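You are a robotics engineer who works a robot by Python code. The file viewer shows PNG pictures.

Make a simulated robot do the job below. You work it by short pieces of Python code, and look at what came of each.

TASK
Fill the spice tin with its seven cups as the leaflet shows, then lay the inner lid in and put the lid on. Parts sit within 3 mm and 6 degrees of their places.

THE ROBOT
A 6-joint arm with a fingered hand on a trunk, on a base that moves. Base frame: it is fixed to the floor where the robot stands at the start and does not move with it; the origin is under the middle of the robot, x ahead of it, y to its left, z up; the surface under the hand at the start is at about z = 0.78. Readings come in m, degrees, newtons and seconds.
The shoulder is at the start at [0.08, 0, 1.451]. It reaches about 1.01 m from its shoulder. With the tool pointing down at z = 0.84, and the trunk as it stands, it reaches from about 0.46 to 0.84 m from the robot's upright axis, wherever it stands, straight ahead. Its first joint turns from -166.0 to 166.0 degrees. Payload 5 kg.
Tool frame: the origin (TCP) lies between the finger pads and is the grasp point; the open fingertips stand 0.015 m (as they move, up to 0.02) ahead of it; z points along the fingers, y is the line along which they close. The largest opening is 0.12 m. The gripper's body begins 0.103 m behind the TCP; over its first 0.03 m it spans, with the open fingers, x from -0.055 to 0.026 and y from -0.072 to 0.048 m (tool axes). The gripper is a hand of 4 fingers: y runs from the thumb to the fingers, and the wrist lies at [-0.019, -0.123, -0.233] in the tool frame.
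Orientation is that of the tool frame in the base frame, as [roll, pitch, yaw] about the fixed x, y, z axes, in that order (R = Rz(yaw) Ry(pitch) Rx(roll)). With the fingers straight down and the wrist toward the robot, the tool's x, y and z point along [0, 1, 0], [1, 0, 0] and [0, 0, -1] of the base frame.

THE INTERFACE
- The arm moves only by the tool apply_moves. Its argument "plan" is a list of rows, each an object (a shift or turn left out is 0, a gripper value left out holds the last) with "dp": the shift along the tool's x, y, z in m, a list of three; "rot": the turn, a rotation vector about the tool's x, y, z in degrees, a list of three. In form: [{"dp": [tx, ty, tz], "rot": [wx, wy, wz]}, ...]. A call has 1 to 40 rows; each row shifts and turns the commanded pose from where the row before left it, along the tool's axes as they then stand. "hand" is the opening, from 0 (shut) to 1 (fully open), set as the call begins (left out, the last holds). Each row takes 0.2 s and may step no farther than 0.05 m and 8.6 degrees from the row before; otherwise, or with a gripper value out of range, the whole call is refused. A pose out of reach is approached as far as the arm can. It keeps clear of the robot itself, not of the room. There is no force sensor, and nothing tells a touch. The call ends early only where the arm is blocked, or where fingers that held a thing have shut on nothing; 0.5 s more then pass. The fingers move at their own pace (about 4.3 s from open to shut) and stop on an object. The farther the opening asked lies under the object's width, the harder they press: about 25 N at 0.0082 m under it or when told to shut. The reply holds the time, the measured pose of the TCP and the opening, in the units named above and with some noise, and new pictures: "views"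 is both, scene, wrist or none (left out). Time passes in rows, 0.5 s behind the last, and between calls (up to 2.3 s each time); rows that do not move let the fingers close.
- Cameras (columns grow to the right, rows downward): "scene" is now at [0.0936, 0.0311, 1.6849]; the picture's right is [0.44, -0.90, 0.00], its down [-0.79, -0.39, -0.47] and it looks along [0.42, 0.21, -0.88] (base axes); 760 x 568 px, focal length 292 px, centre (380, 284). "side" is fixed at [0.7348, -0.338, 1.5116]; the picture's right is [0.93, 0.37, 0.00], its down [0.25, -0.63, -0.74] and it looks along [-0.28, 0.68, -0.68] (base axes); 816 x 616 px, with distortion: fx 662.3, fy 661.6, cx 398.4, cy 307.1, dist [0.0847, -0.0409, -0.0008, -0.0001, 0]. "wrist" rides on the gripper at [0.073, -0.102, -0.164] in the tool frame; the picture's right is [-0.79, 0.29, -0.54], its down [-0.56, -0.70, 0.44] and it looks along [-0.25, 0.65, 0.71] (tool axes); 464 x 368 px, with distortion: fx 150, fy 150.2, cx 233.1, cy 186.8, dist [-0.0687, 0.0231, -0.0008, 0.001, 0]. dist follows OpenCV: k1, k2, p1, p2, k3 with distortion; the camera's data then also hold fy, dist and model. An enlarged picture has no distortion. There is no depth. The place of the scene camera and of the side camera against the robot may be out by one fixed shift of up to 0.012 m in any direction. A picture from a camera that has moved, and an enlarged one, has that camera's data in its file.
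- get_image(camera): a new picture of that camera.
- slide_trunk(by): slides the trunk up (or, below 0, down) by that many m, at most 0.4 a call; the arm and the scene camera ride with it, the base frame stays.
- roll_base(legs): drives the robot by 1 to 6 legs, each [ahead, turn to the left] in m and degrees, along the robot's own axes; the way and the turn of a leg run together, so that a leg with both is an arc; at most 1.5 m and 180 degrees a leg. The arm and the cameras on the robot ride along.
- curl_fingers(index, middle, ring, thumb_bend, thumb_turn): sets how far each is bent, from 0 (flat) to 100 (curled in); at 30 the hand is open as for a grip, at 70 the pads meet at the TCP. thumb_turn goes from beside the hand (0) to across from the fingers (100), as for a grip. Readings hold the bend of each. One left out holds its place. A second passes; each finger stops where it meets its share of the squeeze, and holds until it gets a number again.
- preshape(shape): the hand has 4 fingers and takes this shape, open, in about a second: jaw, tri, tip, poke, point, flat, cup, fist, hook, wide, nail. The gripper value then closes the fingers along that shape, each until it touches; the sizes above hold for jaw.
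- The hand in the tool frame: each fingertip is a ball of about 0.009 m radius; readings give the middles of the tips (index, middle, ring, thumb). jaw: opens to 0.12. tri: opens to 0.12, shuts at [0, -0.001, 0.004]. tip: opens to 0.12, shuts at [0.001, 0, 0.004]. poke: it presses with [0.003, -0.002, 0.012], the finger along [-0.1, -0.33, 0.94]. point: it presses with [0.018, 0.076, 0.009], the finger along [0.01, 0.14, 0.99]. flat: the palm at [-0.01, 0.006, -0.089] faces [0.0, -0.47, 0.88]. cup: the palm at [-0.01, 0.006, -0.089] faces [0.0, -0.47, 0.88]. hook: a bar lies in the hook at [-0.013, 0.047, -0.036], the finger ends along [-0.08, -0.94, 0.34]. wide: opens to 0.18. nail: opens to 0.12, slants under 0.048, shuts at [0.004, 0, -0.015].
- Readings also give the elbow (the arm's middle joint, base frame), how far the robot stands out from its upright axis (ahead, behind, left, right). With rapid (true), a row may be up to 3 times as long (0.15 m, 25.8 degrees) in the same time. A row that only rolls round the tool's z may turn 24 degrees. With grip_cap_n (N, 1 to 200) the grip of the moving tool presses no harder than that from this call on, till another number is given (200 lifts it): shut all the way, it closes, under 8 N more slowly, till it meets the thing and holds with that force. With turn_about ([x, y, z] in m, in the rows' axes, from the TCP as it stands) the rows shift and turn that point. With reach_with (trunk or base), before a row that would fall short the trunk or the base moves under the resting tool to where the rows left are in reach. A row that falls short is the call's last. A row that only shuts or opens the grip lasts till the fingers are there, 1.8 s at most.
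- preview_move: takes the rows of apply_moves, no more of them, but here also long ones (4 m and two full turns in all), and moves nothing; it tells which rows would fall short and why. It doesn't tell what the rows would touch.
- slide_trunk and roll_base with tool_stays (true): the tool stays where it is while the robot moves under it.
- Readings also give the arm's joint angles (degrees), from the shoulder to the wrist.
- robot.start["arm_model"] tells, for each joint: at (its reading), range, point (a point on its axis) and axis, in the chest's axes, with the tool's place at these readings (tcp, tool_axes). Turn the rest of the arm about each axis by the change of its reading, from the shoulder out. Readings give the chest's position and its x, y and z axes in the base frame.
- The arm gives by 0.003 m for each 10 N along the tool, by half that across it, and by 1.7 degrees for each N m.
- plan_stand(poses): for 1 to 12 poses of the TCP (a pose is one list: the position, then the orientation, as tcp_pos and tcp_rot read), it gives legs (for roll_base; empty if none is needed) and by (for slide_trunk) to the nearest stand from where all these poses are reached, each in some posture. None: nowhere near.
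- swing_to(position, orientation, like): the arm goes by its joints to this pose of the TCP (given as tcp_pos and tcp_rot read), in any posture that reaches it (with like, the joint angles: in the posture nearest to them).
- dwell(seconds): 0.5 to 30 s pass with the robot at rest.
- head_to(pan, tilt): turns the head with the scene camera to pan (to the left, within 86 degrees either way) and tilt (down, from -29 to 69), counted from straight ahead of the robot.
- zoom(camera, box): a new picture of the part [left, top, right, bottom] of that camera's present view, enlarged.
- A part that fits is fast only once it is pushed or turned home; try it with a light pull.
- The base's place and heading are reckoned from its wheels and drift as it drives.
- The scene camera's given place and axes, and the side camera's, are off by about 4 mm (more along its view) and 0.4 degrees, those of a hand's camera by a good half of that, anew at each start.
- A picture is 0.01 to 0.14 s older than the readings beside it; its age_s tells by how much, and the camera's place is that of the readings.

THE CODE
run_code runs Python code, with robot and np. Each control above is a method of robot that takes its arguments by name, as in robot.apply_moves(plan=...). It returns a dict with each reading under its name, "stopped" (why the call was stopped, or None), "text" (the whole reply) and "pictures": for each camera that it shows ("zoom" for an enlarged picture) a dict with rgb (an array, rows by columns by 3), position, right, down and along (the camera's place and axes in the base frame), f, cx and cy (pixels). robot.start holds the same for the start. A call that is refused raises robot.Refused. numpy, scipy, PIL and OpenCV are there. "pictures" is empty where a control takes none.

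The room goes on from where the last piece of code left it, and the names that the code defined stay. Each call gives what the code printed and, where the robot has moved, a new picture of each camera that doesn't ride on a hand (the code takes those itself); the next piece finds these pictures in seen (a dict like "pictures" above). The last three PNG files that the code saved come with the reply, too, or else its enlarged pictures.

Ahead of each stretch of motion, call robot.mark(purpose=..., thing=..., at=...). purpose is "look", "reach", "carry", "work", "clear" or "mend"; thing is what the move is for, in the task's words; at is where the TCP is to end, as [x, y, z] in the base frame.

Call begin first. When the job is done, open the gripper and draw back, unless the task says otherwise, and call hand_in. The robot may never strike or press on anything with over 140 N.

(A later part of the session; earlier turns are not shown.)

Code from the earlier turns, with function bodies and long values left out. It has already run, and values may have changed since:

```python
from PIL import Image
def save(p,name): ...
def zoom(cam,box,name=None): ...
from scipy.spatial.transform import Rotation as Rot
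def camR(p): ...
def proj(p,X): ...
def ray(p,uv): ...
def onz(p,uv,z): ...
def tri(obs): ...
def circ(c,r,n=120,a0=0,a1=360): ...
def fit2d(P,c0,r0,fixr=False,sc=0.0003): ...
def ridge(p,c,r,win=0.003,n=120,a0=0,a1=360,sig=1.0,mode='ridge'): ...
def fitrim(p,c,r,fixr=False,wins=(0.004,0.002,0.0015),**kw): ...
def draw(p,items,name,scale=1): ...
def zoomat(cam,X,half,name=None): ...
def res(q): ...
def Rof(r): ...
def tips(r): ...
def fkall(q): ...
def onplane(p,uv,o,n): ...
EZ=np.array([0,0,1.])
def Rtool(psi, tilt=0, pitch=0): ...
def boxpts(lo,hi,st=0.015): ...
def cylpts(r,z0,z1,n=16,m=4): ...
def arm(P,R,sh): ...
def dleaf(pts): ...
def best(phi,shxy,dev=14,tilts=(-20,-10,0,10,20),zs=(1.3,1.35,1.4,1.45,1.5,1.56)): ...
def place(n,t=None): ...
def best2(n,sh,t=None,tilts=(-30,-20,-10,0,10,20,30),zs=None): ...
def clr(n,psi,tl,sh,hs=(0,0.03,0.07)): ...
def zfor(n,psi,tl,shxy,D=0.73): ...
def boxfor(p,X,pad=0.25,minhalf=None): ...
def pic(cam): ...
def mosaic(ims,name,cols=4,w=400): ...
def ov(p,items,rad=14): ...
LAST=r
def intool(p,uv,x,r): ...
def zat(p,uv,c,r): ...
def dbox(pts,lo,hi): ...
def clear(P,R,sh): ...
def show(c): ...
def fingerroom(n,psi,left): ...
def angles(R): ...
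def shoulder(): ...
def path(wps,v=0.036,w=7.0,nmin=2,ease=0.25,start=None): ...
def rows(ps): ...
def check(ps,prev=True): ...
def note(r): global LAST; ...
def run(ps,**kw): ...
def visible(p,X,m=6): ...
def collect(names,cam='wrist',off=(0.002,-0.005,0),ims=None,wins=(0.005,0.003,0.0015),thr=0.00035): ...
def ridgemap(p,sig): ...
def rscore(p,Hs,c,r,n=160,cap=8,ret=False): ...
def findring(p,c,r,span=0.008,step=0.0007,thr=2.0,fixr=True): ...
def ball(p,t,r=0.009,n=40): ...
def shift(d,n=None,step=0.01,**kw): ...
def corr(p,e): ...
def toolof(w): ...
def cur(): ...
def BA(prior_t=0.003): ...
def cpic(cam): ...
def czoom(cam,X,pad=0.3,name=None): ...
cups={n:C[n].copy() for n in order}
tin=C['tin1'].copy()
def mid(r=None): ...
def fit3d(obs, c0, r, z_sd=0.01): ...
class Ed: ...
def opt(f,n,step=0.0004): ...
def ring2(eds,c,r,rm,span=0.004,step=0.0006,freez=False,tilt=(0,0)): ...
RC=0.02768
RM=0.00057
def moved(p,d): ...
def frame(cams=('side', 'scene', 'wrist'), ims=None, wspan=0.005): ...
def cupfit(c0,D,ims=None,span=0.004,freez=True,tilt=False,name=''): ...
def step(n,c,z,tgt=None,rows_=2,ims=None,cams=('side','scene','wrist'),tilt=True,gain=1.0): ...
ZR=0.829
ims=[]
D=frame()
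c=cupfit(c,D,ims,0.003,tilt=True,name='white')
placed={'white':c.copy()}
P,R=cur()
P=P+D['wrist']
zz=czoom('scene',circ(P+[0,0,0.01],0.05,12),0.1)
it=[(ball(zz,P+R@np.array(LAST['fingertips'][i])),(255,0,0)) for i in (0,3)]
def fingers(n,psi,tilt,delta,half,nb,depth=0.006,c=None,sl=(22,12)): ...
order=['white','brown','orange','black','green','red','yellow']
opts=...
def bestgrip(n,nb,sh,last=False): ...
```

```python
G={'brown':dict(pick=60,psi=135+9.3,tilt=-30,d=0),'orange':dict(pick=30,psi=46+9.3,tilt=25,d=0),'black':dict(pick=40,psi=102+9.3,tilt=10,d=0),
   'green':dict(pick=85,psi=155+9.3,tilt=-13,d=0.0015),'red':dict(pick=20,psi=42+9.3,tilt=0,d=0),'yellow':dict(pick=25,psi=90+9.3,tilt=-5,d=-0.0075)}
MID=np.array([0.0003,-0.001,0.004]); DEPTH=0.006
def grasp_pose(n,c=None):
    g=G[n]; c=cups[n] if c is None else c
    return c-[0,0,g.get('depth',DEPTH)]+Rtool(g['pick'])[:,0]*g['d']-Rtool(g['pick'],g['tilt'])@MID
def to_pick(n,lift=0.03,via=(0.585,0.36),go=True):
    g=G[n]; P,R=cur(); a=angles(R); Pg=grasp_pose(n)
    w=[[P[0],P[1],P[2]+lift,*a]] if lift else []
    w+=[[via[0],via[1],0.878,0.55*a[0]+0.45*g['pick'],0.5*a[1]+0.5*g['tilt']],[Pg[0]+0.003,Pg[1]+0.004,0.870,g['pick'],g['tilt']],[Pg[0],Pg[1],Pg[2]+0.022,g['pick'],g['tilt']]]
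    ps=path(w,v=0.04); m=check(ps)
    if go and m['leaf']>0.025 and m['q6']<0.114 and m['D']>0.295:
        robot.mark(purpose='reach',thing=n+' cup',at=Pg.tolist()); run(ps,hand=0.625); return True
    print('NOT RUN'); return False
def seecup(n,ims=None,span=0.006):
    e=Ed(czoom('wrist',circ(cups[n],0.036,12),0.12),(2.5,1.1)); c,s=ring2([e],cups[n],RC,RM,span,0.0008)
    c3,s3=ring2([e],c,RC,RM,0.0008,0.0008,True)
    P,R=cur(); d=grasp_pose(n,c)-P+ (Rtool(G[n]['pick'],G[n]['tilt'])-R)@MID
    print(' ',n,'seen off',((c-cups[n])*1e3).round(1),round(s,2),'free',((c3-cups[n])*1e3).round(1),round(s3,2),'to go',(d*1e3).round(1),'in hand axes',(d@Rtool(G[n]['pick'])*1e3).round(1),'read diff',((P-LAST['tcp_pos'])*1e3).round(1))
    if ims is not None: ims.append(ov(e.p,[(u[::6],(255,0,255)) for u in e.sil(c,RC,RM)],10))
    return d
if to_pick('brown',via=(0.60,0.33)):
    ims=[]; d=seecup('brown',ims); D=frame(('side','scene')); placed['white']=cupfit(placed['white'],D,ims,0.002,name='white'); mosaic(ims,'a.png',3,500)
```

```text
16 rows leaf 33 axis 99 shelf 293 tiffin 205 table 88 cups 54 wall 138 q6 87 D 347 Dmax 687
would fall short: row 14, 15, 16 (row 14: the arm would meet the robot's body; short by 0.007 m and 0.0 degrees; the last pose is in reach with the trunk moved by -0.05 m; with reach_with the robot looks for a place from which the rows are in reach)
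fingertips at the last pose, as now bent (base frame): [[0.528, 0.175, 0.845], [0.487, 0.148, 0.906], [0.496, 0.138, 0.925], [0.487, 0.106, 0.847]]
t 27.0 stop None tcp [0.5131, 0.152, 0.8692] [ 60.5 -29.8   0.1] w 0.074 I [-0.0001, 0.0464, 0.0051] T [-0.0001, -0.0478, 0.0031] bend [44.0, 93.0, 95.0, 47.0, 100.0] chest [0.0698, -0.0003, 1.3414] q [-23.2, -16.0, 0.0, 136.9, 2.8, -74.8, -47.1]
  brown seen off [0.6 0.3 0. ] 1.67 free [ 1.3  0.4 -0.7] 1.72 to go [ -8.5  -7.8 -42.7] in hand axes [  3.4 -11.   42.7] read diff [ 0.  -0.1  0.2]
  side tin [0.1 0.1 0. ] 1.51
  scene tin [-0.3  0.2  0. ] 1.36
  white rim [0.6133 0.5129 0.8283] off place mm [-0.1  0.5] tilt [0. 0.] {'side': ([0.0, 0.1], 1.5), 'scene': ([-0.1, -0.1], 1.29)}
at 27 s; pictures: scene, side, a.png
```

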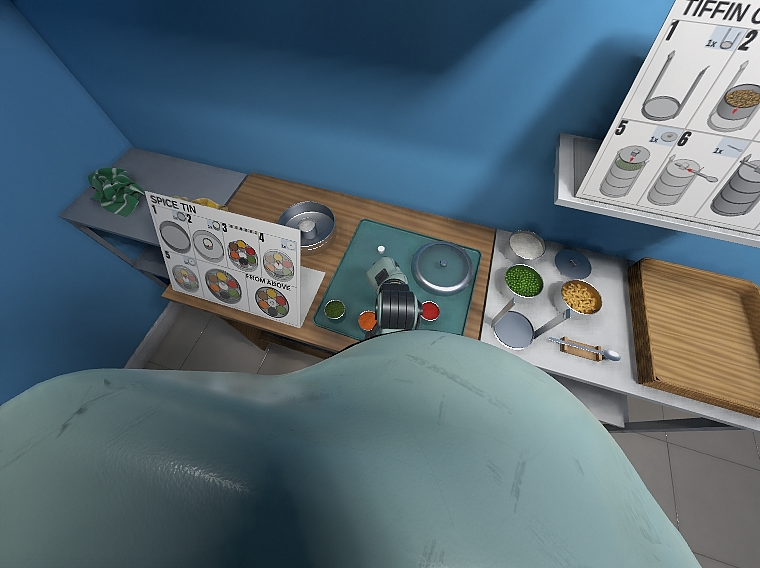

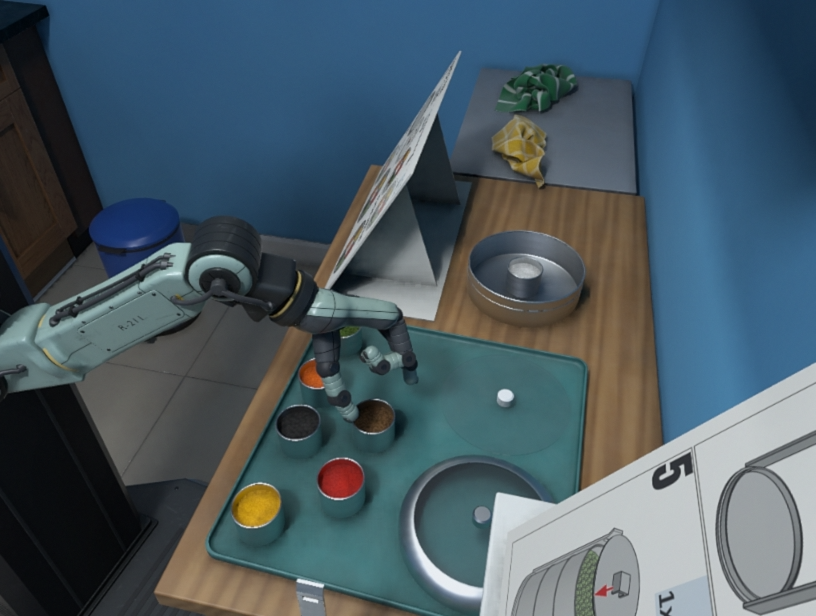

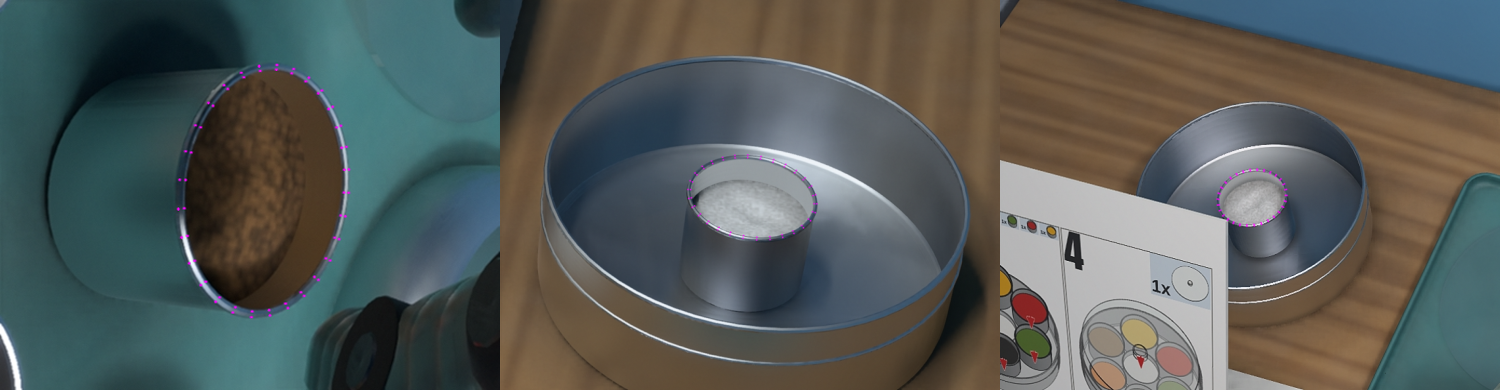

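```python
def q2of(P,R,sh):
    a=arm(P,R,sh); h=a['W']-sh; h[2]=0; az=np.degrees(np.arctan2(h[1],h[0])); h/=np.linalg.norm(h); e=a['E']-sh
    return np.degrees(np.arctan2(e@h,-e[2]))-5.42,az,a['q6'],a['D']
def prev1(P1,R1):
    P,R=cur(); t=robot.preview_move(plan=rows([(P,R),(np.array([0.58,0.2,0.87]),R),(np.array([0.58,0.2,P1[2]]),R1),(P1,R1)]))['text']
    return t.split('\n')[0]
for i,n in enumerate(order[1:],1):
    print(n)
    for psi in (-60,-40,-20,0,15,30,45,60,75,90,105,120):
        R1=Rtool(psi,G[n]['tilt']); P1=cups[n]-[0,0,0.002]
        q=q2of(P1,R1,shoulder()); qq=q2of(P1+[0,0,0.025],R1,shoulder()); cc=clear(P1,R1,shoulder())
        if qq[2]<118: print('   ',psi,'q2 %.0f az %.0f q6 %.0f'%(q[0],q[1],qq[2]),'room %d leaf %d tiffin %d'%(fingerroom(n,psi,order[i+1:])*1e3,cc['leaf']*1e3,cc['tiffin']*1e3),prev1(P1,R1)[:170])
```

```text
brown
    -20 q2 4 az 45 q6 115 room 17 leaf 39 tiffin 244 every row is in reach
    0 q2 -4 az 46 q6 103 room 17 leaf 49 tiffin 240 every row is in reach
    15 q2 -10 az 44 q6 93 room 9 leaf 82 tiffin 234 every row is in reach
    30 q2 -15 az 40 q6 82 room 7 leaf 129 tiffin 230 every row is in reach
    45 q2 -19 az 32 q6 74 room 11 leaf 178 tiffin 225 would fall short: row 3 (row 3: the arm would meet the robot's body; short by 0.015 m and 0.0 degrees; the last pose is in reach with the trunk moved by -0.05 m; with rea
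    60 q2 -20 az 22 q6 71 room 20 leaf 191 tiffin 196 would fall short: row 3 (row 3: the arm would meet the robot's body; short by 0.029 m and 0.0 degrees; the last pose is in reach with the trunk moved by -0.1 m; with reac
    75 q2 -19 az 12 q6 76 room 13 leaf 201 tiffin 158 would fall short: row 3 (row 3: the arm would meet the robot's body; short by 0.019 m and 0.0 degrees; the last pose is in reach with the trunk moved by -0.05 m; with rea
    90 q2 -15 az 4 q6 86 room 9 leaf 216 tiffin 121 every row is in reach
    105 q2 -10 az -0 q6 98 room 12 leaf 233 tiffin 91 every row is in reach
    120 q2 -5 az -2 q6 109 room 21 leaf 232 tiffin 75 every row is in reach
orange
    -60 q2 -17 az 68 q6 114 room 4 leaf 96 tiffin 285 every row is in reach
    -40 q2 -25 az 63 q6 96 room 19 leaf 135 tiffin 254 would fall short: row 3 (row 3: the arm would meet the robot's body; short by 0.045 m and 0.0 degrees; another posture of the arm reaches the last pose; with reach_with t
    -20 q2 -32 az 49 q6 76 room 36 leaf 168 tiffin 232 would fall short: row 3 (row 3: the arm would meet the robot's body; short by 0.115 m and 0.0 degrees; no clear posture reaches the last pose from here; it does with the 
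    0 q2 -33 az 26 q6 66 room 52 leaf 183 tiffin 214 would fall short: row 3 (row 3: the arm would meet the robot's body; short by 0.107 m and 0.0 degrees; no clear posture reaches the last pose from here; it does with the 
    15 q2 -29 az 13 q6 74 room 54 leaf 188 tiffin 179 would fall short: row 3 (row 3: the arm would meet the robot's body; short by 0.078 m and 0.0 degrees; no clear posture reaches the last pose from here; it does with the 
    30 q2 -23 az 6 q6 86 room 42 leaf 192 tiffin 141 would fall short: row 3 (row 3: the arm would meet the robot's body; short by 0.039 m and 0.0 degrees; the last pose is in reach with the trunk moved by -0.1 m; with reac
    45 q2 -16 az 3 q6 97 room 30 leaf 186 tiffin 113 every row is in reach
    60 q2 -10 az 4 q6 107 room 17 leaf 181 tiffin 103 every row is in reach
    75 q2 -4 az 6 q6 115 room 6 leaf 176 tiffin 111 every row is in reach
black
    -60 q2 -18 az 48 q6 116 room 23 leaf 132 tiffin 205 every row is in reach
    -40 q2 -25 az 44 q6 101 room 13 leaf 152 tiffin 180 would fall short: row 3 (row 3: the arm would meet the robot's body; short by 0.048 m and 0.0 degrees; no clear posture reaches the last pose from here; it does with the 
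    -20 q2 -30 az 32 q6 85 room 15 leaf 190 tiffin 161 would fall short: row 3 (row 3: the arm would meet the robot's body; short by 0.086 m and 0.0 degrees; no clear posture reaches the last pose from here; it does with the 
    0 q2 -32 az 15 q6 77 room 25 leaf 224 tiffin 153 would fall short: row 3 (row 3: the arm would meet the robot's body; short by 0.095 m and 0.0 degrees; no clear posture reaches the last pose from here; it does with the 
    15 q2 -29 az 3 q6 81 room 37 leaf 252 tiffin 147 would fall short: row 3 (row 3: the arm would meet the robot's body; short by 0.084 m and 0.0 degrees; no clear posture reaches the last pose from here; it does with the 
    30 q2 -24 az -4 q6 90 room 50 leaf 255 tiffin 133 would fall short: row 3 (row 3: the arm would meet the robot's body; short by 0.055 m and 0.0 degrees; no clear posture reaches the last pose from here; it does with the 
    45 q2 -19 az -8 q6 100 room 58 leaf 252 tiffin 108 would fall short: row 3 (row 3: the arm would meet the robot's body; short by 0.016 m and 0.0 degrees; the last pose is in reach with the trunk moved by -0.05 m; with rea
    60 q2 -14 az -8 q6 109 room 47 leaf 251 tiffin 82 every row is in reach
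    75 q2 -8 az -7 q6 117 room 38 leaf 252 tiffin 74 every row is in reach
green
    0 q2 -3 az 69 q6 112 room 99 leaf 35 tiffin 285 every row is in reach
    15 q2 -7 az 67 q6 103 room 99 leaf 37 tiffin 285 every row is in reach
    30 q2 -11 az 64 q6 95 room 99 leaf 37 tiffin 288 every row is in reach
    45 q2 -14 az 58 q6 87 room 99 leaf 40 tiffin 294 every row is in reach
    60 q2 -16 az 51 q6 83 room 99 leaf 49 tiffin 294 every row is in reach
    75 q2 -15 az 43 q6 84 room 99 leaf 61 tiffin 283 every row is in reach
    90 q2 -13 az 37 q6 89 room 99 leaf 69 tiffin 258 every row is in reach
    105 q2 -9 az 32 q6 97 room 99 leaf 69 tiffin 235 every row is in reach
    120 q2 -5 az 30 q6 106 room 99 leaf 60 tiffin 220 every row is in reach
red
    -60 q2 -6 az 27 q6 114 room 61 leaf 186 tiffin 125 every row is in reach
    -40 q2 -12 az 23 q6 102 room 65 leaf 179 tiffin 110 every row is in reach
    -20 q2 -16 az 16 q6 91 room 48 leaf 195 tiffin 101 every row is in reach
    0 q2 -18 az 6 q6 85 room 32 leaf 234 tiffin 100 would fall short: row 3 (row 3: the arm would meet the robot's body; short by 0.008 m and 0.0 degrees; the last pose is in reach with the trunk moved by -0.05 m; with rea
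    15 q2 -16 az -2 q6 86 room 21 leaf 261 tiffin 95 every row is in reach
    30 q2 -13 az -7 q6 92 room 13 leaf 292 tiffin 76 every row is in reach
    45 q2 -9 az -11 q6 99 room 11 leaf 311 tiffin 63 every row is in reach
    60 q2 -5 az -13 q6 107 room 15 leaf 312 tiffin 54 every row is in reach
    75 q2 -1 az -13 q6 114 room 24 leaf 315 tiffin 47 every row is in reach
yellow
    -60 q2 -17 az 21 q6 113 room 99 leaf 233 tiffin 94 would fall short: row 2, 3 (row 2: joint 5 at its end (1 is at the shoulder); short by 0.002 m and 7.0 degrees; no clear posture reaches the last pose from here; it does 
    -40 q2 -23 az 17 q6 99 room 99 leaf 229 tiffin 83 would fall short: row 3 (row 3: the arm would meet the robot's body; short by 0.059 m and 0.0 degrees; no clear posture reaches the last pose from here; it does with the 
    -20 q2 -28 az 7 q6 86 room 99 leaf 254 tiffin 66 would fall short: row 3 (row 3: the arm would meet the robot's body; short by 0.098 m and 0.0 degrees; no clear posture reaches the last pose from here; it does with the 
    0 q2 -30 az -8 q6 80 room 99 leaf 291 tiffin 56 would fall short: row 3 (row 3: the arm would meet the robot's body; short by 0.124 m and 0.0 degrees; no clear posture reaches the last pose from here; it does with the 
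    15 q2 -28 az -18 q6 84 room 99 leaf 322 tiffin 58 would fall short: row 3 (row 3: the arm would meet the robot's body; short by 0.131 m and 0.0 degrees; no clear posture reaches the last pose from here; it does with the 
    30 q2 -24 az -25 q6 93 room 99 leaf 354 tiffin 56 would fall short: row 3 (row 3: the arm would meet the robot's body; short by 0.109 m and 0.0 degrees; no clear posture reaches the last pose from here; it does with the 
    45 q2 -19 az -29 q6 103 room 99 leaf 355 tiffin 50 would fall short: row 3 (row 3: the arm would meet the robot's body; short by 0.076 m and 0.0 degrees; the last pose is in reach with the trunk moved by -0.05 m; with rea
    60 q2 -14 az -30 q6 112 room 99 leaf 353 tiffin 38 every row is in reach
at 27 s; pictures: scene, side
```

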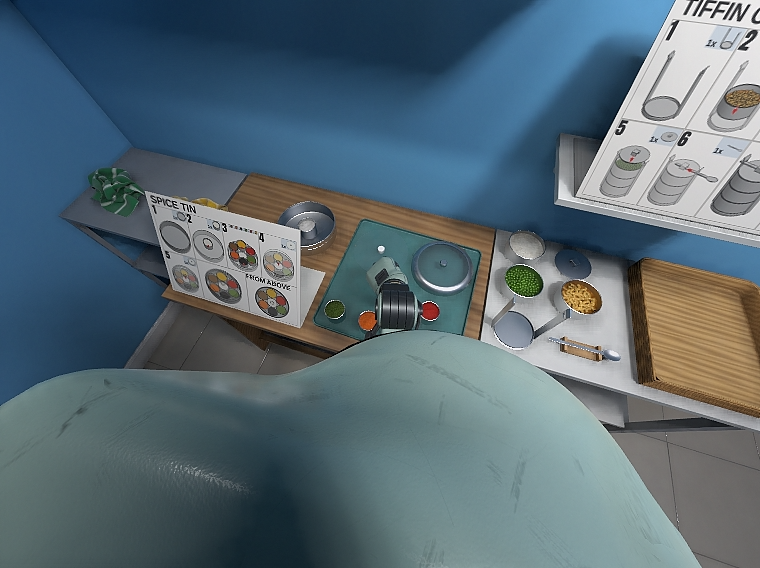

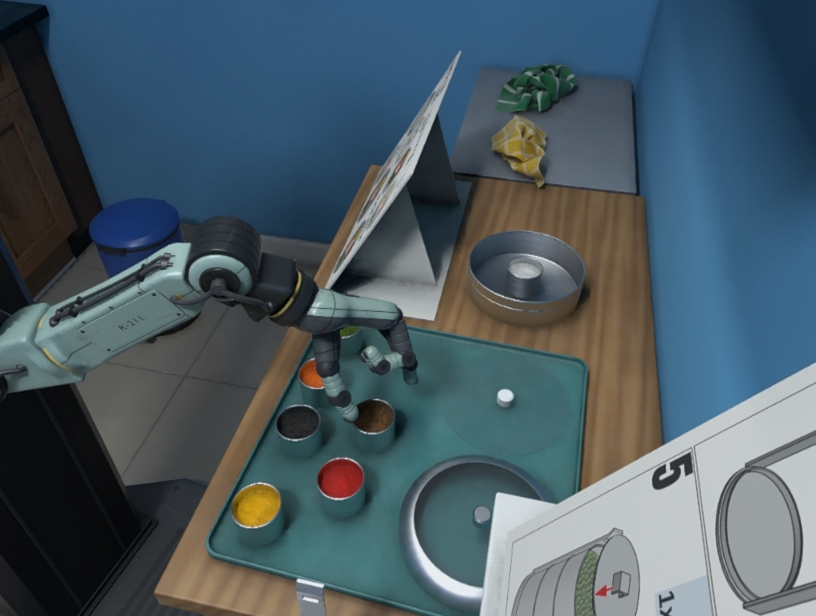

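```python
for n,v in dict(brown=103,orange=54,black=59,green=105,red=45,yellow=59).items(): G[n]['pick']=v
def check(ps,leaf=0.025):
    cs=[clear(P,R,shoulder()) for P,R in ps]; ok=True
    if any(c is None for c in cs): print('UNREACHABLE by model'); cs=[c for c in cs if c]; ok=False
    m={k:min(c[k] for c in cs) for k in cs[0]}; m['q6']=max(c['q6'] for c in cs); m['Dmax']=max(c['D'] for c in cs)
    t=robot.preview_move(plan=rows(ps))['text'].split('\n')[0]
    print(len(ps)-1,'rows',show(m),'|',t)
    return ok and t.startswith('every row is in reach') and m['leaf']>leaf and m['tiffin']>0.03 and m['shelf']>0.03
def to_pick(n,lift=0.03,via=(0.585,0.36),mid_=None,hov=0.868,go=True):
    g=G[n]; P,R=cur(); a=angles(R); Pg=grasp_pose(n)
    w=[[P[0],P[1],P[2]+lift,*a]] if lift else []
    w+=[[via[0],via[1],0.872,*(mid_ or (0.55*a[0]+0.45*g['pick'],0.5*a[1]+0.5*g['tilt']))],[Pg[0]+0.003,Pg[1]+0.004,hov,g['pick'],g['tilt']],[Pg[0],Pg[1],Pg[2]+0.022,g['pick'],g['tilt']]]
    ps=path(w,v=0.04)
    if check(ps) and go:
        robot.mark(purpose='reach',thing=n+' cup',at=Pg.tolist()); run(ps,hand=0.625); return True
    print('NOT RUN'); return False
Pg=grasp_pose('brown'); ps=path([[Pg[0]+0.004,Pg[1]+0.003,0.864,95,-30],[Pg[0],Pg[1],Pg[2]+0.021,103,-30]])
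if check(ps):
    robot.mark(purpose='reach',thing='brown cup',at=Pg.tolist()); run(ps); ims=[]; d=seecup('brown',ims); mosaic(ims,'a.png',1,500)
```

```text
9 rows leaf 181 axis 301 shelf 236 tiffin 108 table 93 cups 53 wall 340 q6 95 D 351 Dmax 400 | every row is in reach
t 29.1 stop None tcp [0.5034, 0.1434, 0.8465] [103.3 -30.1   0.2] w 0.074 I [-0.0001, 0.0464, 0.0051] T [-0.0001, -0.0478, 0.0031] bend [44.0, 93.0, 95.0, 47.0, 100.0] chest [0.0694, -0.0006, 1.3414] q [-0.1, -10.1, 0.0, 128.1, 42.7, -95.7, -100.1]
  brown seen off [-1.6 -0.8  0. ] 1.15 free [ 2.3  3.1 -3.2] 1.5 to go [ -1.2  -2.1 -20.1] in hand axes [ 1.6 -1.7 20.1] read diff [-0.6  0.4  0.3]
at 29 s; pictures: scene, side, a.png
```

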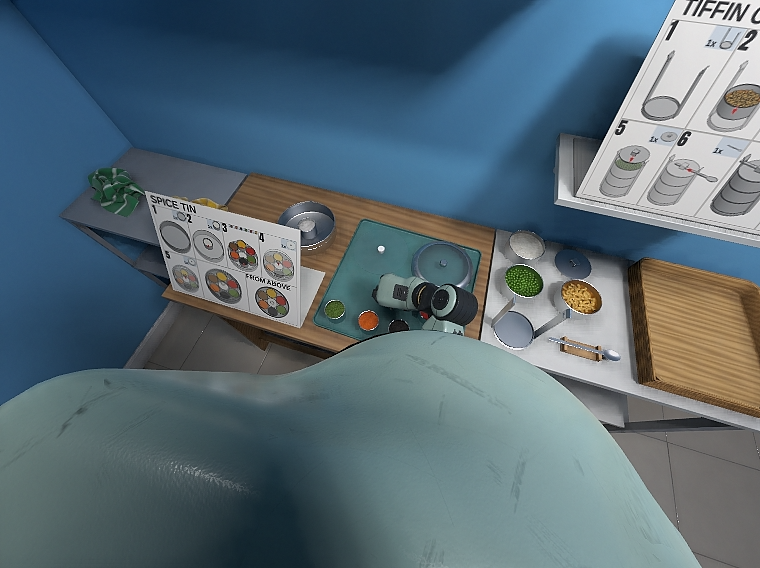

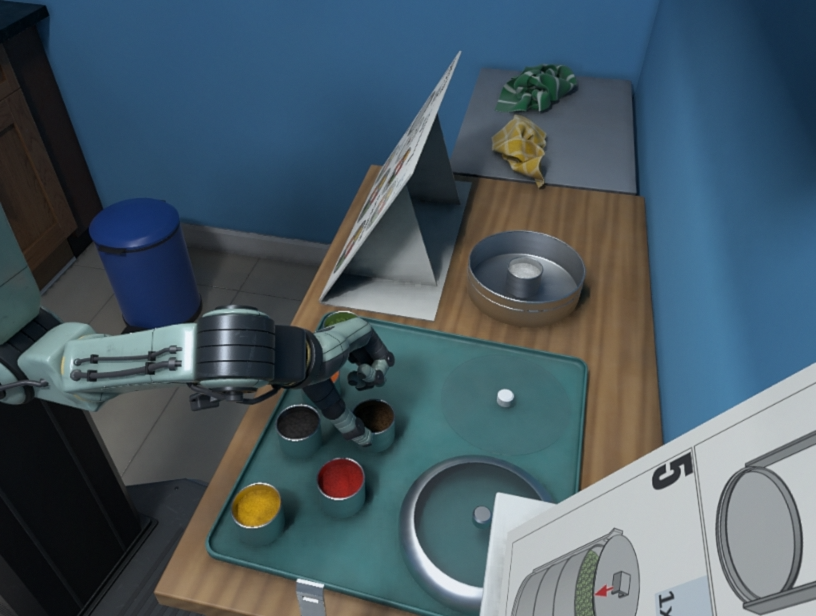

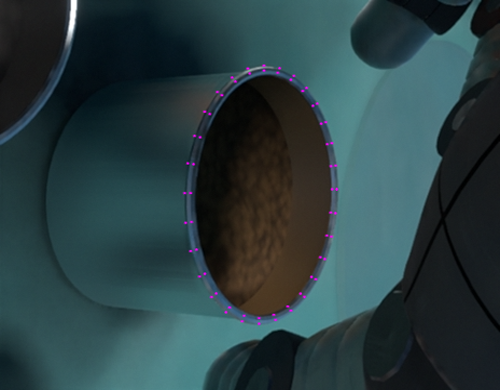

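```python
def locate(marks,ims=None,span=0.006,verbose=True):
    # true tool pose from known rims (name -> centre, radius) in the wrist camera
    w=cpic('wrist'); P,R=cur(); eds=[]
    for n,(c,r) in marks.items():
        X=circ(c,r,24)
        if not visible(w,X,2): continue
        eds.append((n,Ed(czoom('wrist',circ(c,r+0.007,16),0.08),(2.5,1.1)),c,r))
    inits=[]
    for n,e,c,r in eds:
        for dz in (-0.003,0,0.003):
            cc,s=ring2([e],c+[0,0,dz],r,RM,span,0.001,True); inits.append(cc-c)
    def f(x,lv=1,each=False):
        Rr=Rot.from_rotvec(x[3:]).as_matrix(); n_=Rr@EZ
        L=[e.score(P+Rr@(c-P)+x[:3],r,RM,lv,n_[:2]/n_[2]) for _,e,c,r in eds]
        return L if each else sum(L)-0.02*np.sum((x[3:]/0.008)**2)
    inits.sort(key=lambda d:-f(np.r_[d,0,0,0])); best=(-1,None)
    for d in inits[:3]:
        x=np.r_[d,0,0,0]
        for it in range(2):
            dx,s=opt(lambda q:f(x+q),6,[0.0005]*3+[0.004]*3); x=x+dx
        if s>best[0]: best=(s,x)
    x=best[1]; Rr=Rot.from_rotvec(x[3:]).as_matrix()
    if verbose: print('  reading-true mm',(x[:3]*1e3).round(1),'deg',np.degrees(x[3:]).round(2),{e[0]:round(float(s),2) for e,s in zip(eds,f(x,1,True))})
    if ims is not None:
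        n_=Rr@EZ
        for _,e,c,r in eds: ims.append(ov(e.p,[(u[::6],(255,0,255)) for u in e.sil(P+Rr@(c-P)+x[:3],r,RM,n_[:2]/n_[2])],10))
    return P-Rr.T@x[:3],Rr.T@R
def traymarks(n): return {m:(cups[m],RC) for m in order[order.index(n):]}
def tipview(P,R,cam='side',half=0.06):
    zz=czoom(cam,circ(P,half,12),0.1); return ov(zz,[(ball(zz,P+R@np.array(LAST['fingertips'][i])),(255,0,0)) for i in range(4)])
def togo(n,ims=None):
    P,R=locate(traymarks(n),ims); d=grasp_pose(n)-P+(Rtool(G[n]['pick'],G[n]['tilt'])-R)@MID
    print('  to go',(d*1e3).round(1),'hand axes',(d@Rtool(G[n]['pick'])*1e3).round(1))
    if ims is not None: ims.append(tipview(P,R))
    return d
ims=[]; d=togo('brown',ims); mosaic(ims[:-1],'a.png',4,400); Image.fromarray(ims[-1]).save('b.png')
```

```text
reading-true mm [ 0.9  1.3 -1.5] deg [-0.2  -0.04 -0.15] {'brown': 1.32, 'orange': 1.88, 'black': 2.07, 'green': 1.62, 'red': 1.83}
  to go [  1.3   0.1 -21.7] hand axes [-1.3 -0.2 21.7]
at 29 s; pictures: a.png, b.png
```

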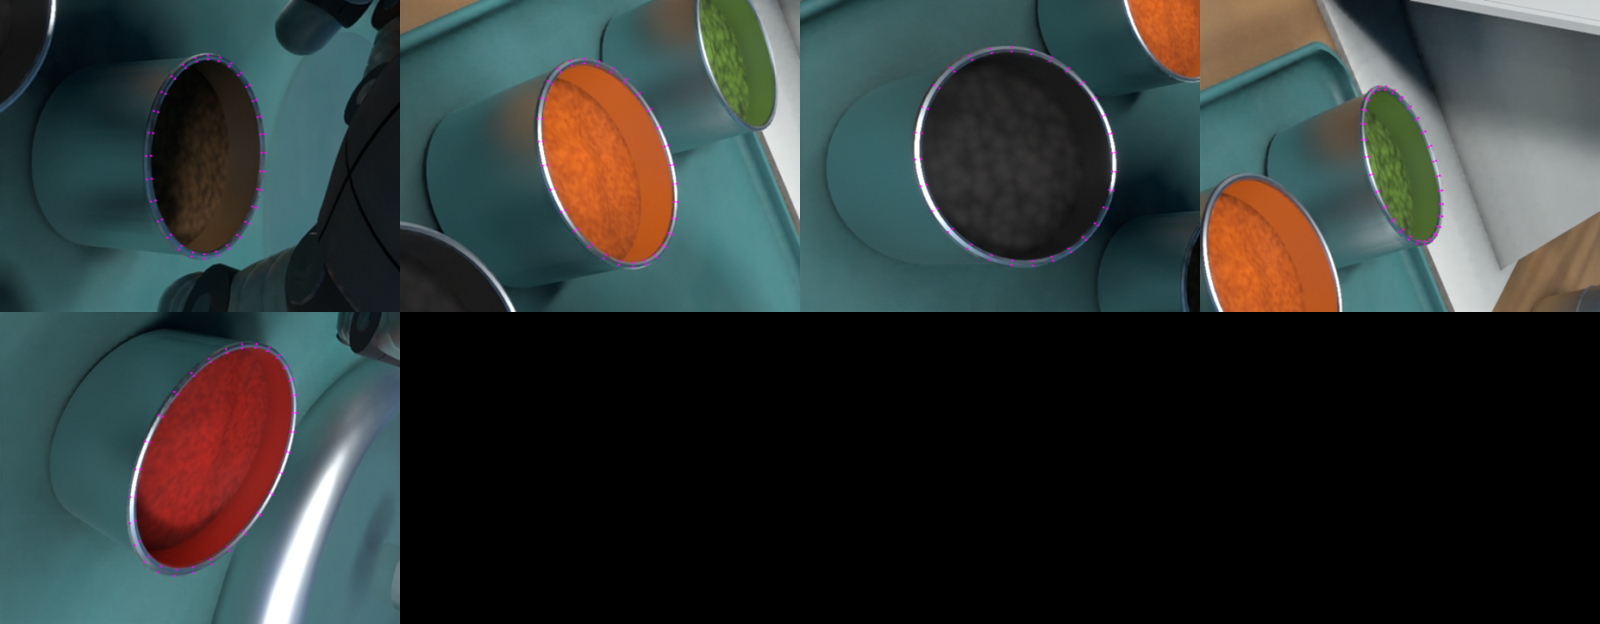

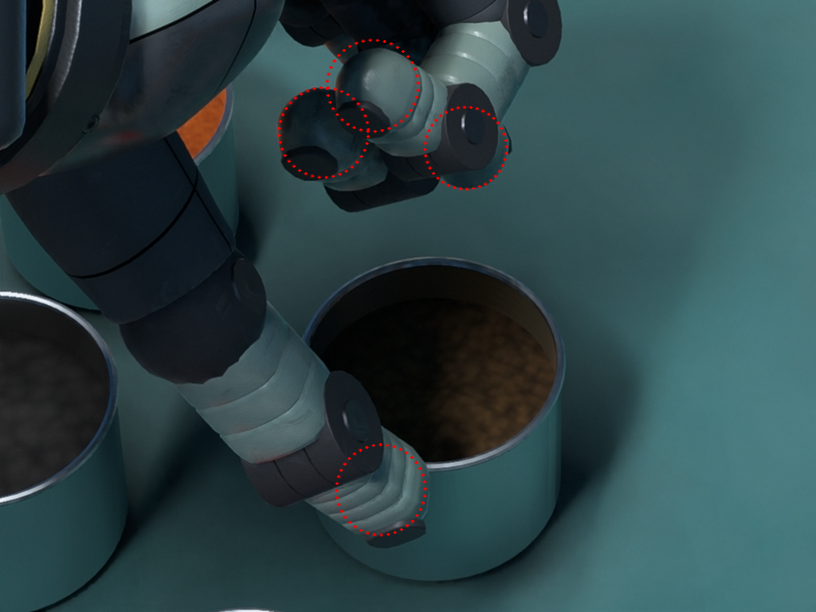

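```python
def descend(d,n=3):
    P,R=cur(); return run([(P,R)]+[(P+np.r_[d[:2]*min(1,k/max(1,n//2)),d[2]*k/n],R) for k in range(1,n+1)])
def pinch(n,d,cap=6):
    descend(d); d2=togo(n); h=d2@Rtool(G[n]['pick'])
    if abs(h[0])>0.0013 or abs(h[2])>0.0015 or abs(h[1])>0.003: descend(d2,1); togo(n)
    note(robot.apply_moves(plan=[{}],hand=0,grip_cap_n=cap))
    if LAST['grip_width']>0.056: note(robot.apply_moves(plan=[{}],hand=0))
def heldpose(n,ims=None):
    # cup's rim centre and normal in the tool frame, from the wrist camera
    P,R=cur(); g=G[n]; Rg=Rtool(g['pick'],g['tilt']); h=g.get('held',Rg.T@(cups[n]-grasp_pose(n))); nn=R@Rg.T@EZ; tl=nn[:2]/nn[2]
    c0=P+R@h; e=Ed(czoom('wrist',circ(c0,0.04,12),0.1),(2.5,1.1))
    c,s=max((ring2([e],c0+[0,0,dz],RC,RM,0.004,0.0008,True,tl) for dz in (-0.002,0,0.002)),key=lambda x:x[1])
    d,s2=opt(lambda q:e.score(c+q[:3],RC,RM,1,tl+q[3:]),5,[0.0003]*3+[0.015]*2)
    print('  held, off plan (level hand axes) mm',((c-c0)@Rtool(angles(R)[0])*1e3).round(1),round(s,2),'tilt',np.degrees(tl+d[3:]).round(1),round(s2,2))
    if ims is not None: ims.append(ov(e.p,[(u[::6],(255,0,255)) for u in e.sil(c,RC,RM,tl)],10))
    return R.T@(c-P)
pinch('brown',d); ims=[]; h=heldpose('brown',ims); ims.append(czoom('side',circ(cups['brown'],0.06,12),0.1)['rgb']); mosaic(ims,'a.png',2,700)
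```

```text
t 30.2 stop None tcp [0.5036, 0.1442, 0.8266] [103.3 -30.1   0.2] w 0.074 I [-0.0001, 0.0464, 0.0051] T [-0.0001, -0.0478, 0.0031] bend [44.0, 93.0, 95.0, 47.0, 100.0] chest [0.0693, -0.0006, 1.3414] q [-0.2, -11.2, 0.0, 125.4, 42.4, -92.8, -102.6]
  reading-true mm [ 0.8  0.3 -0.4] deg [-0.11 -0.19 -0.15] {'brown': 1.3, 'orange': 1.66, 'black': 1.86, 'green': 1.52, 'red': 1.75}
  to go [ 1.5  0.2 -0.7] hand axes [-1.5 -0.2  0.7]
t 30.9 stop None tcp [0.5054, 0.1428, 0.8273] [103.3 -30.1   0.2] w 0.074 I [-0.0001, 0.0464, 0.0051] T [-0.0001, -0.0478, 0.0031] bend [44.0, 93.0, 95.0, 47.0, 100.0] chest [0.0693, -0.0007, 1.3414] q [-0.1, -10.9, 0.0, 125.2, 42.5, -92.9, -102.6]
  reading-true mm [ 1.3  0.2 -1.1] deg [-0.28 -0.11 -0.14] {'brown': 1.36, 'orange': 1.72, 'black': 1.98, 'green': 1.53, 'red': 1.8}
  to go [-0.8  0.5 -1.1] hand axes [0.7 0.7 1.1]
t 32.6 stop None tcp [0.5053, 0.1428, 0.827] [103.3 -30.1   0.2] w 0.0512 I [0.0001, 0.0354, 0.0043] T [-0.0005, -0.0365, 0.0028] bend [52.0, 96.0, 98.0, 52.0, 100.0] chest [0.0693, -0.0006, 1.3414] q [-0.2, -10.9, 0.0, 125.1, 42.5, -92.9, -102.6]
  held, off plan (level hand axes) mm [-1.5  3.   2.5] 1.31 tilt [ 0.2 -0.1] 1.33
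at 33 s; pictures: scene, side, a.png
```

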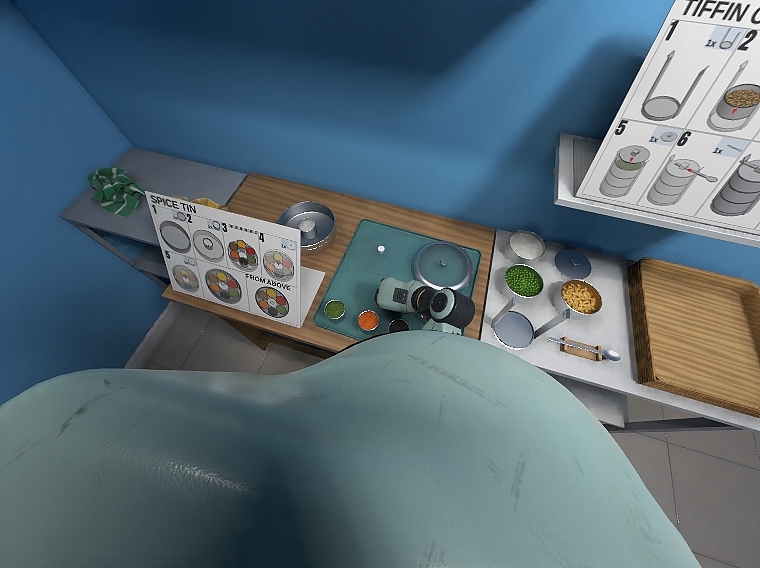

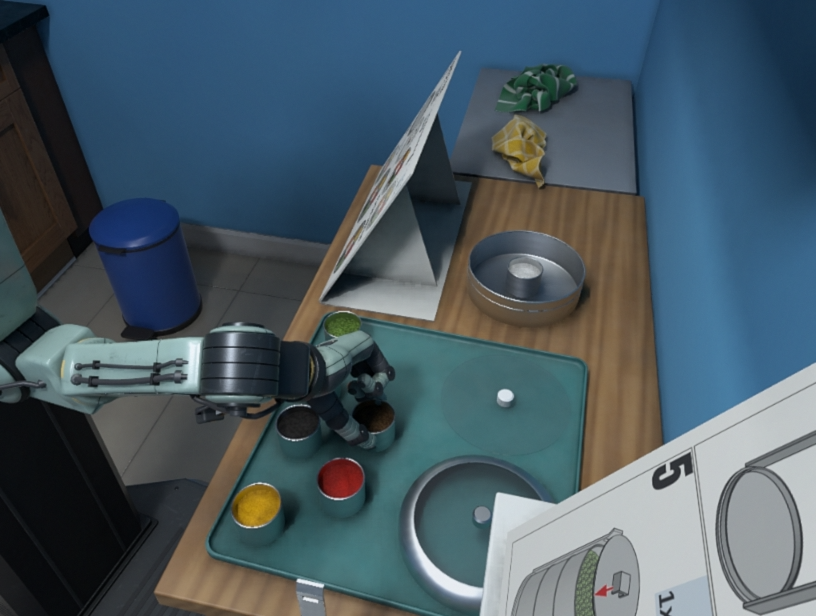

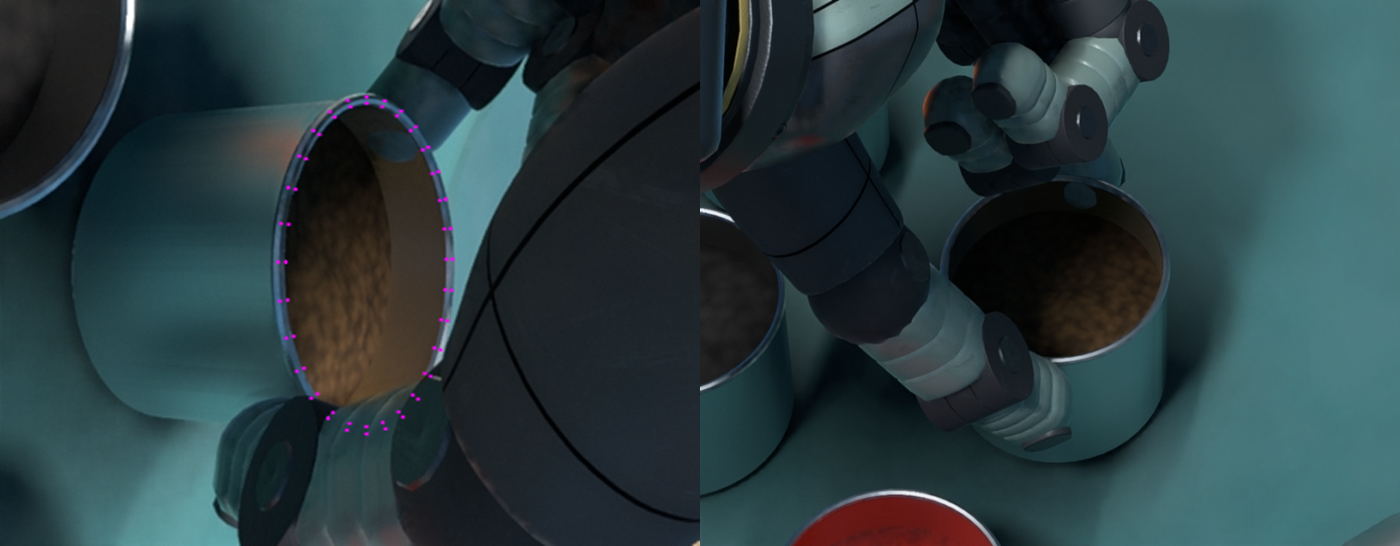

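```python
BIAS=np.array([0,0.003,0])
def carry(n,via=(0.60,0.34),mid_=None,first=(0.008,0.006,0.03),tgt=None,go=True,extra=None):
    g=G[n]; P,R=cur(); a=angles(R); Rg=Rtool(g['pick'],g['tilt']); h=Rg.T@(cups[n]-grasp_pose(n)); g['h']=h
    tgt=place(n) if tgt is None else tgt; Pp=np.r_[tgt,ZR]-Rtool(g['psi'],g['tilt'])@h; g['Pp']=Pp; Q=Pp+BIAS
    w=[[*(P+first),*a]]+([[*extra[:3],extra[3],a[1],a[2]]] if extra else [])+[[via[0],via[1],Q[2]+0.06,mid_ or 0.5*(a[0]+g['psi']),a[1],a[2]],[Q[0],Q[1]-0.004,Q[2]+0.062,g['psi'],a[1],a[2]],[Q[0],Q[1],Q[2]+0.053,g['psi'],a[1],a[2]]]
    ps=path(w,v=0.032,w=6)
    if check(ps) and go:
        robot.mark(purpose='carry',thing=n+' cup',at=Pp.tolist()); run(ps); return True
    print('NOT RUN'); return False
def look(n,cams=('side','scene','wrist'),span=0.005):
    ims=[]; D=frame(cams,ims,0.006); P,R=cur(); c=cupfit(P+R@G[n]['h']+D.get('wrist',0),D,ims,span,tilt=True,name=n); mosaic(ims,'a.png',len(cams),600); return c
if carry('brown',via=(0.62,0.33),mid_=118): c=look('brown')
```

```text
21 rows leaf 44 axis 116 shelf 198 tiffin 96 table 72 cups 32 wall 101 q6 96 D 402 Dmax 715 | every row is in reach
t 37.2 stop None tcp [0.6322, 0.5709, 0.8828] [144.7 -30.2   0.3] w 0.0515 I [0.0001, 0.0354, 0.0043] T [-0.0009, -0.0366, 0.003] bend [52.0, 100.0, 100.0, 52.0, 100.0] chest [0.0694, -0.0004, 1.3414] q [-38.6, 47.9, 0.0, 48.0, 43.9, -81.2, -117.4]
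  side tin [0.  0.2 0. ] 1.14
  scene tin [-0.4  0.4  0. ] 0.69
  wrist tin [-0.2  5.1  0.1] 1.33
  brown rim [0.6313 0.5695 0.8816] off place mm [-3.2  1.5] tilt [-0.4  0.1] {'side': ([-0.1, -0.1], 0.36), 'scene': ([1.6, 0.2], 0.84), 'wrist': ([0.0, 0.0], 1.18)}
at 37 s; pictures: scene, side, a.png
```

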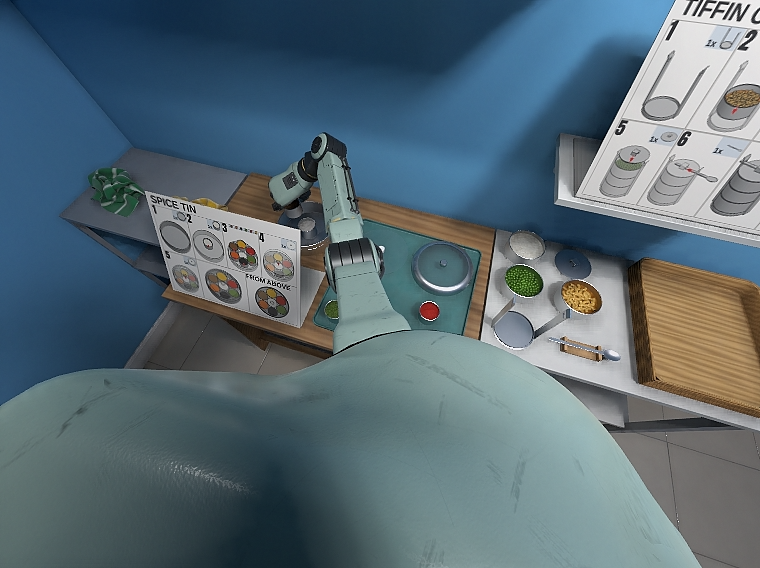

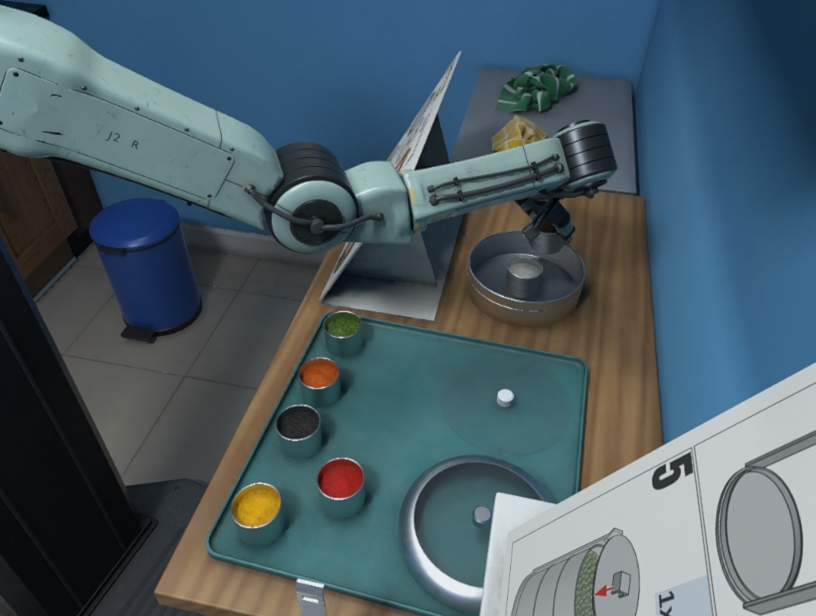

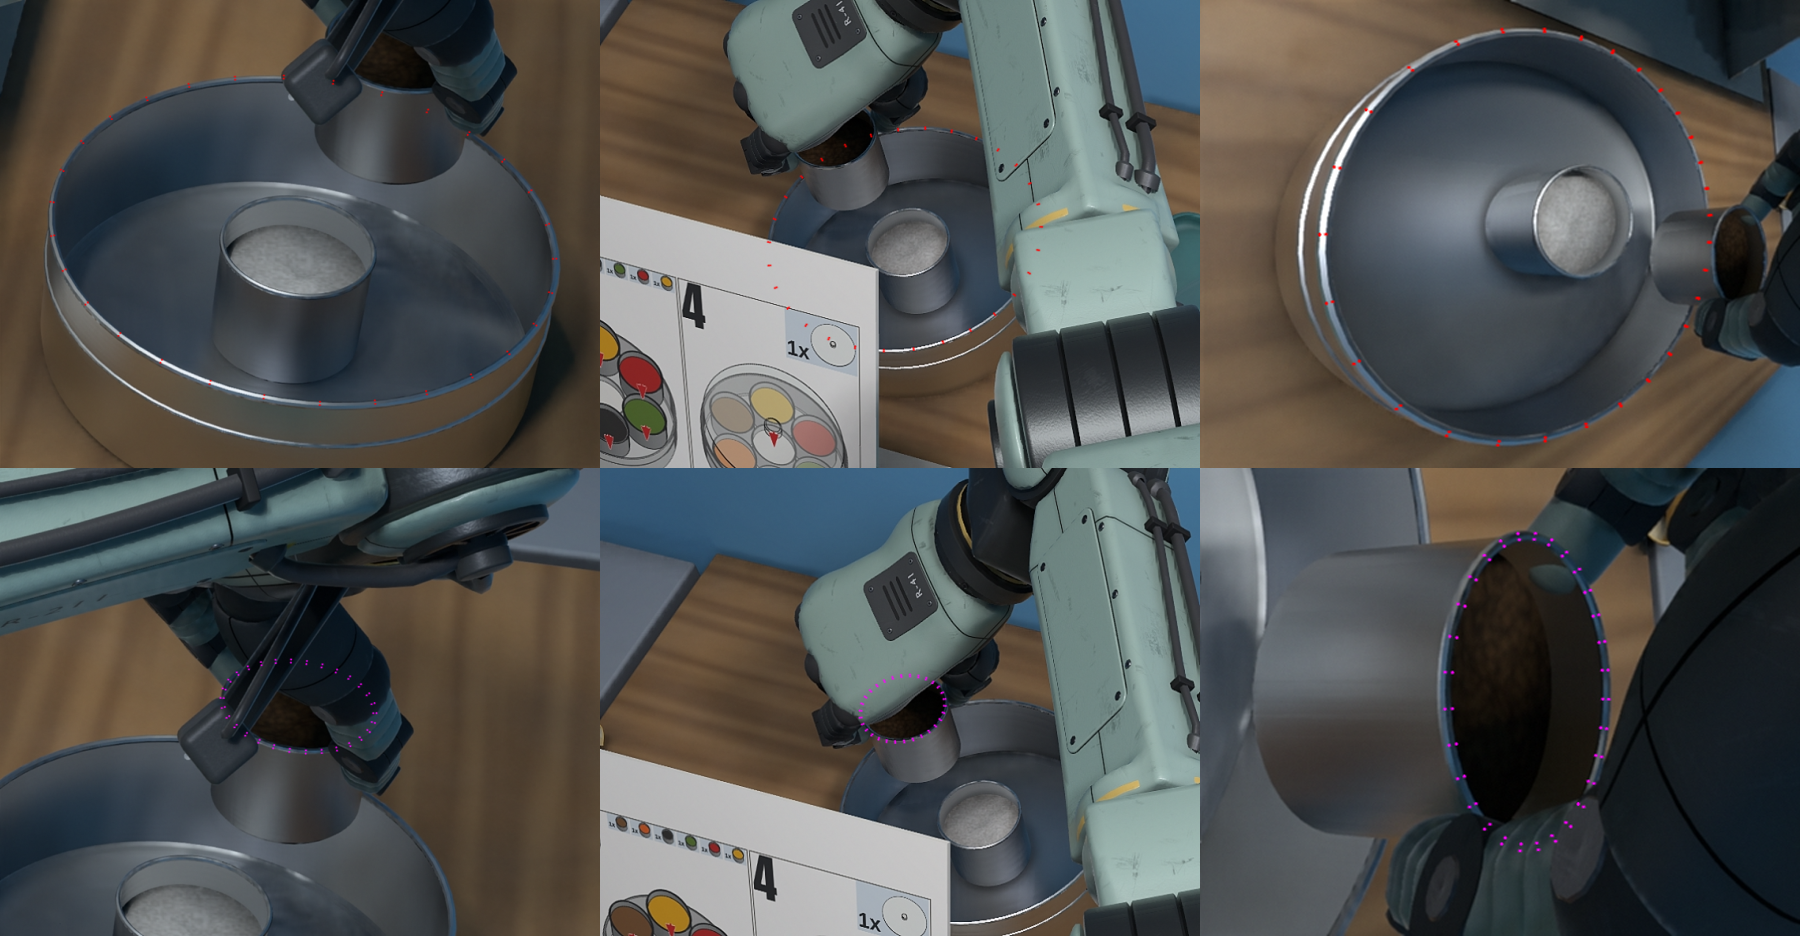

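```python
BODY=dict(rb=0.028,h=0.0392,rr=0.001)
def bodycurves(e,c,tl=(0,0),B=None):
    B=B or BODY; nn=np.array([tl[0],tl[1],1.]); nn/=np.linalg.norm(nn); v=e.p['position']-c; v-=nn*(v@nn); D_=np.linalg.norm(v)
    if D_<B['rb']*1.3: return []
    v/=D_; s_=np.cross(nn,v); a0=np.arccos(B['rb']/D_); out=[]
    a=np.linspace(-a0*0.9,a0*0.9,60); X=c-nn*B['h']+(B['rb']-B['rr'])*(np.outer(np.cos(a),v)+np.outer(np.sin(a),s_)); T=-np.outer(np.sin(a),v)+np.outer(np.cos(a),s_)
    o=np.cross(X-e.p['position'],T); o/=np.linalg.norm(o,axis=1)[:,None]; o*=np.sign(((X-(c-nn*0.02))*o).sum(1))[:,None]
    out.append(e.pr(X+B['rr']*o))
    for k in (1,-1): out.append(e.pr(c+B['rb']*(np.cos(a0)*v+k*np.sin(a0)*s_)-np.outer(np.linspace(0.003,B['h']-0.002,22),nn)))
    return out
def curvescore(e,curves,lv=1,cap=5.):
    if not curves: return 0
    u=np.concatenate(curves); T=np.concatenate([np.gradient(x,axis=0) for x in curves]); T/=np.linalg.norm(T,axis=1)[:,None]; gx=e.samp(e.G[lv][0],u); gy=e.samp(e.G[lv][1],u)
    gn=np.linalg.norm(gx*T[:,1:]-gy*T[:,:1],axis=1); gt=np.linalg.norm(gx*T[:,:1]+gy*T[:,1:],axis=1)
    return np.log1p(np.clip(gn-2*gt,0,None)/cap).mean()
def cscore(e,c,tl=(0,0),lv=1): return e.score(c,RC,RM,lv,tl)+curvescore(e,bodycurves(e,c,tl),lv)
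for cam,n,c0 in [('side','white',placed['white']),('scene','white',placed['white']),('wrist','white',placed['white']+[-0.0002,0.0051,0.0001])]+[('side',m,cups[m]) for m in order[2:]]:
    e=Ed(czoom(cam,np.r_[circ(c0,0.034,12),circ(c0-[0,0,0.04],0.034,12)],0.05),(2.5,1.1)); c1,s=ring2([e],c0,RC,RM,0.0015)
    q,_=opt(lambda q:e.score(c1+np.r_[q[:2],0],RC+q[2],RM+q[3]),4,0.0002)
    d_,s2=opt(lambda q:curvescore(e,bodycurves(e,c1,B=dict(rb=0.028+q[0],h=0.0392+q[1],rr=0.001))),2,0.0003)
    print(cam,n,((c1-c0)*1e3).round(2),'rim',((np.array([RC,RM])+q[2:])*1e3).round(2),'body',((np.array([0.028,0.0392])+d_)*1e3).round(2),round(s2,2))
```

```text
side white [-0.18 -0.06  0.  ] rim [27.76  0.44] body [27.81 40.15] 0.94
scene white [-0.39 -0.18  0.  ] rim [27.52  0.75] body [28.09 39.58] 0.83
wrist white [-0.41 -0.9   0.  ] rim [27.5   0.46] body [27.38 40.04] 0.8
side orange [-0.07  0.1   0.  ] rim [27.7   0.57] body [27.77 40.43] 1.27
side black [0.03 0.09 0.  ] rim [27.69  0.57] body [27.82 40.36] 1.31
side green [ 0.01 -0.06  0.  ] rim [27.65  0.55] body [27.72 40.58] 1.34
side red [ 0.09 -0.01  0.  ] rim [27.72  0.48] body [27.7  40.59] 1.18
side yellow [-0.    0.19  0.  ] rim [27.75  0.48] body [27.71 40.52] 1.19
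at 37 s; pictures: 433_zoom.png, 435_zoom.png, 437_zoom.png
```

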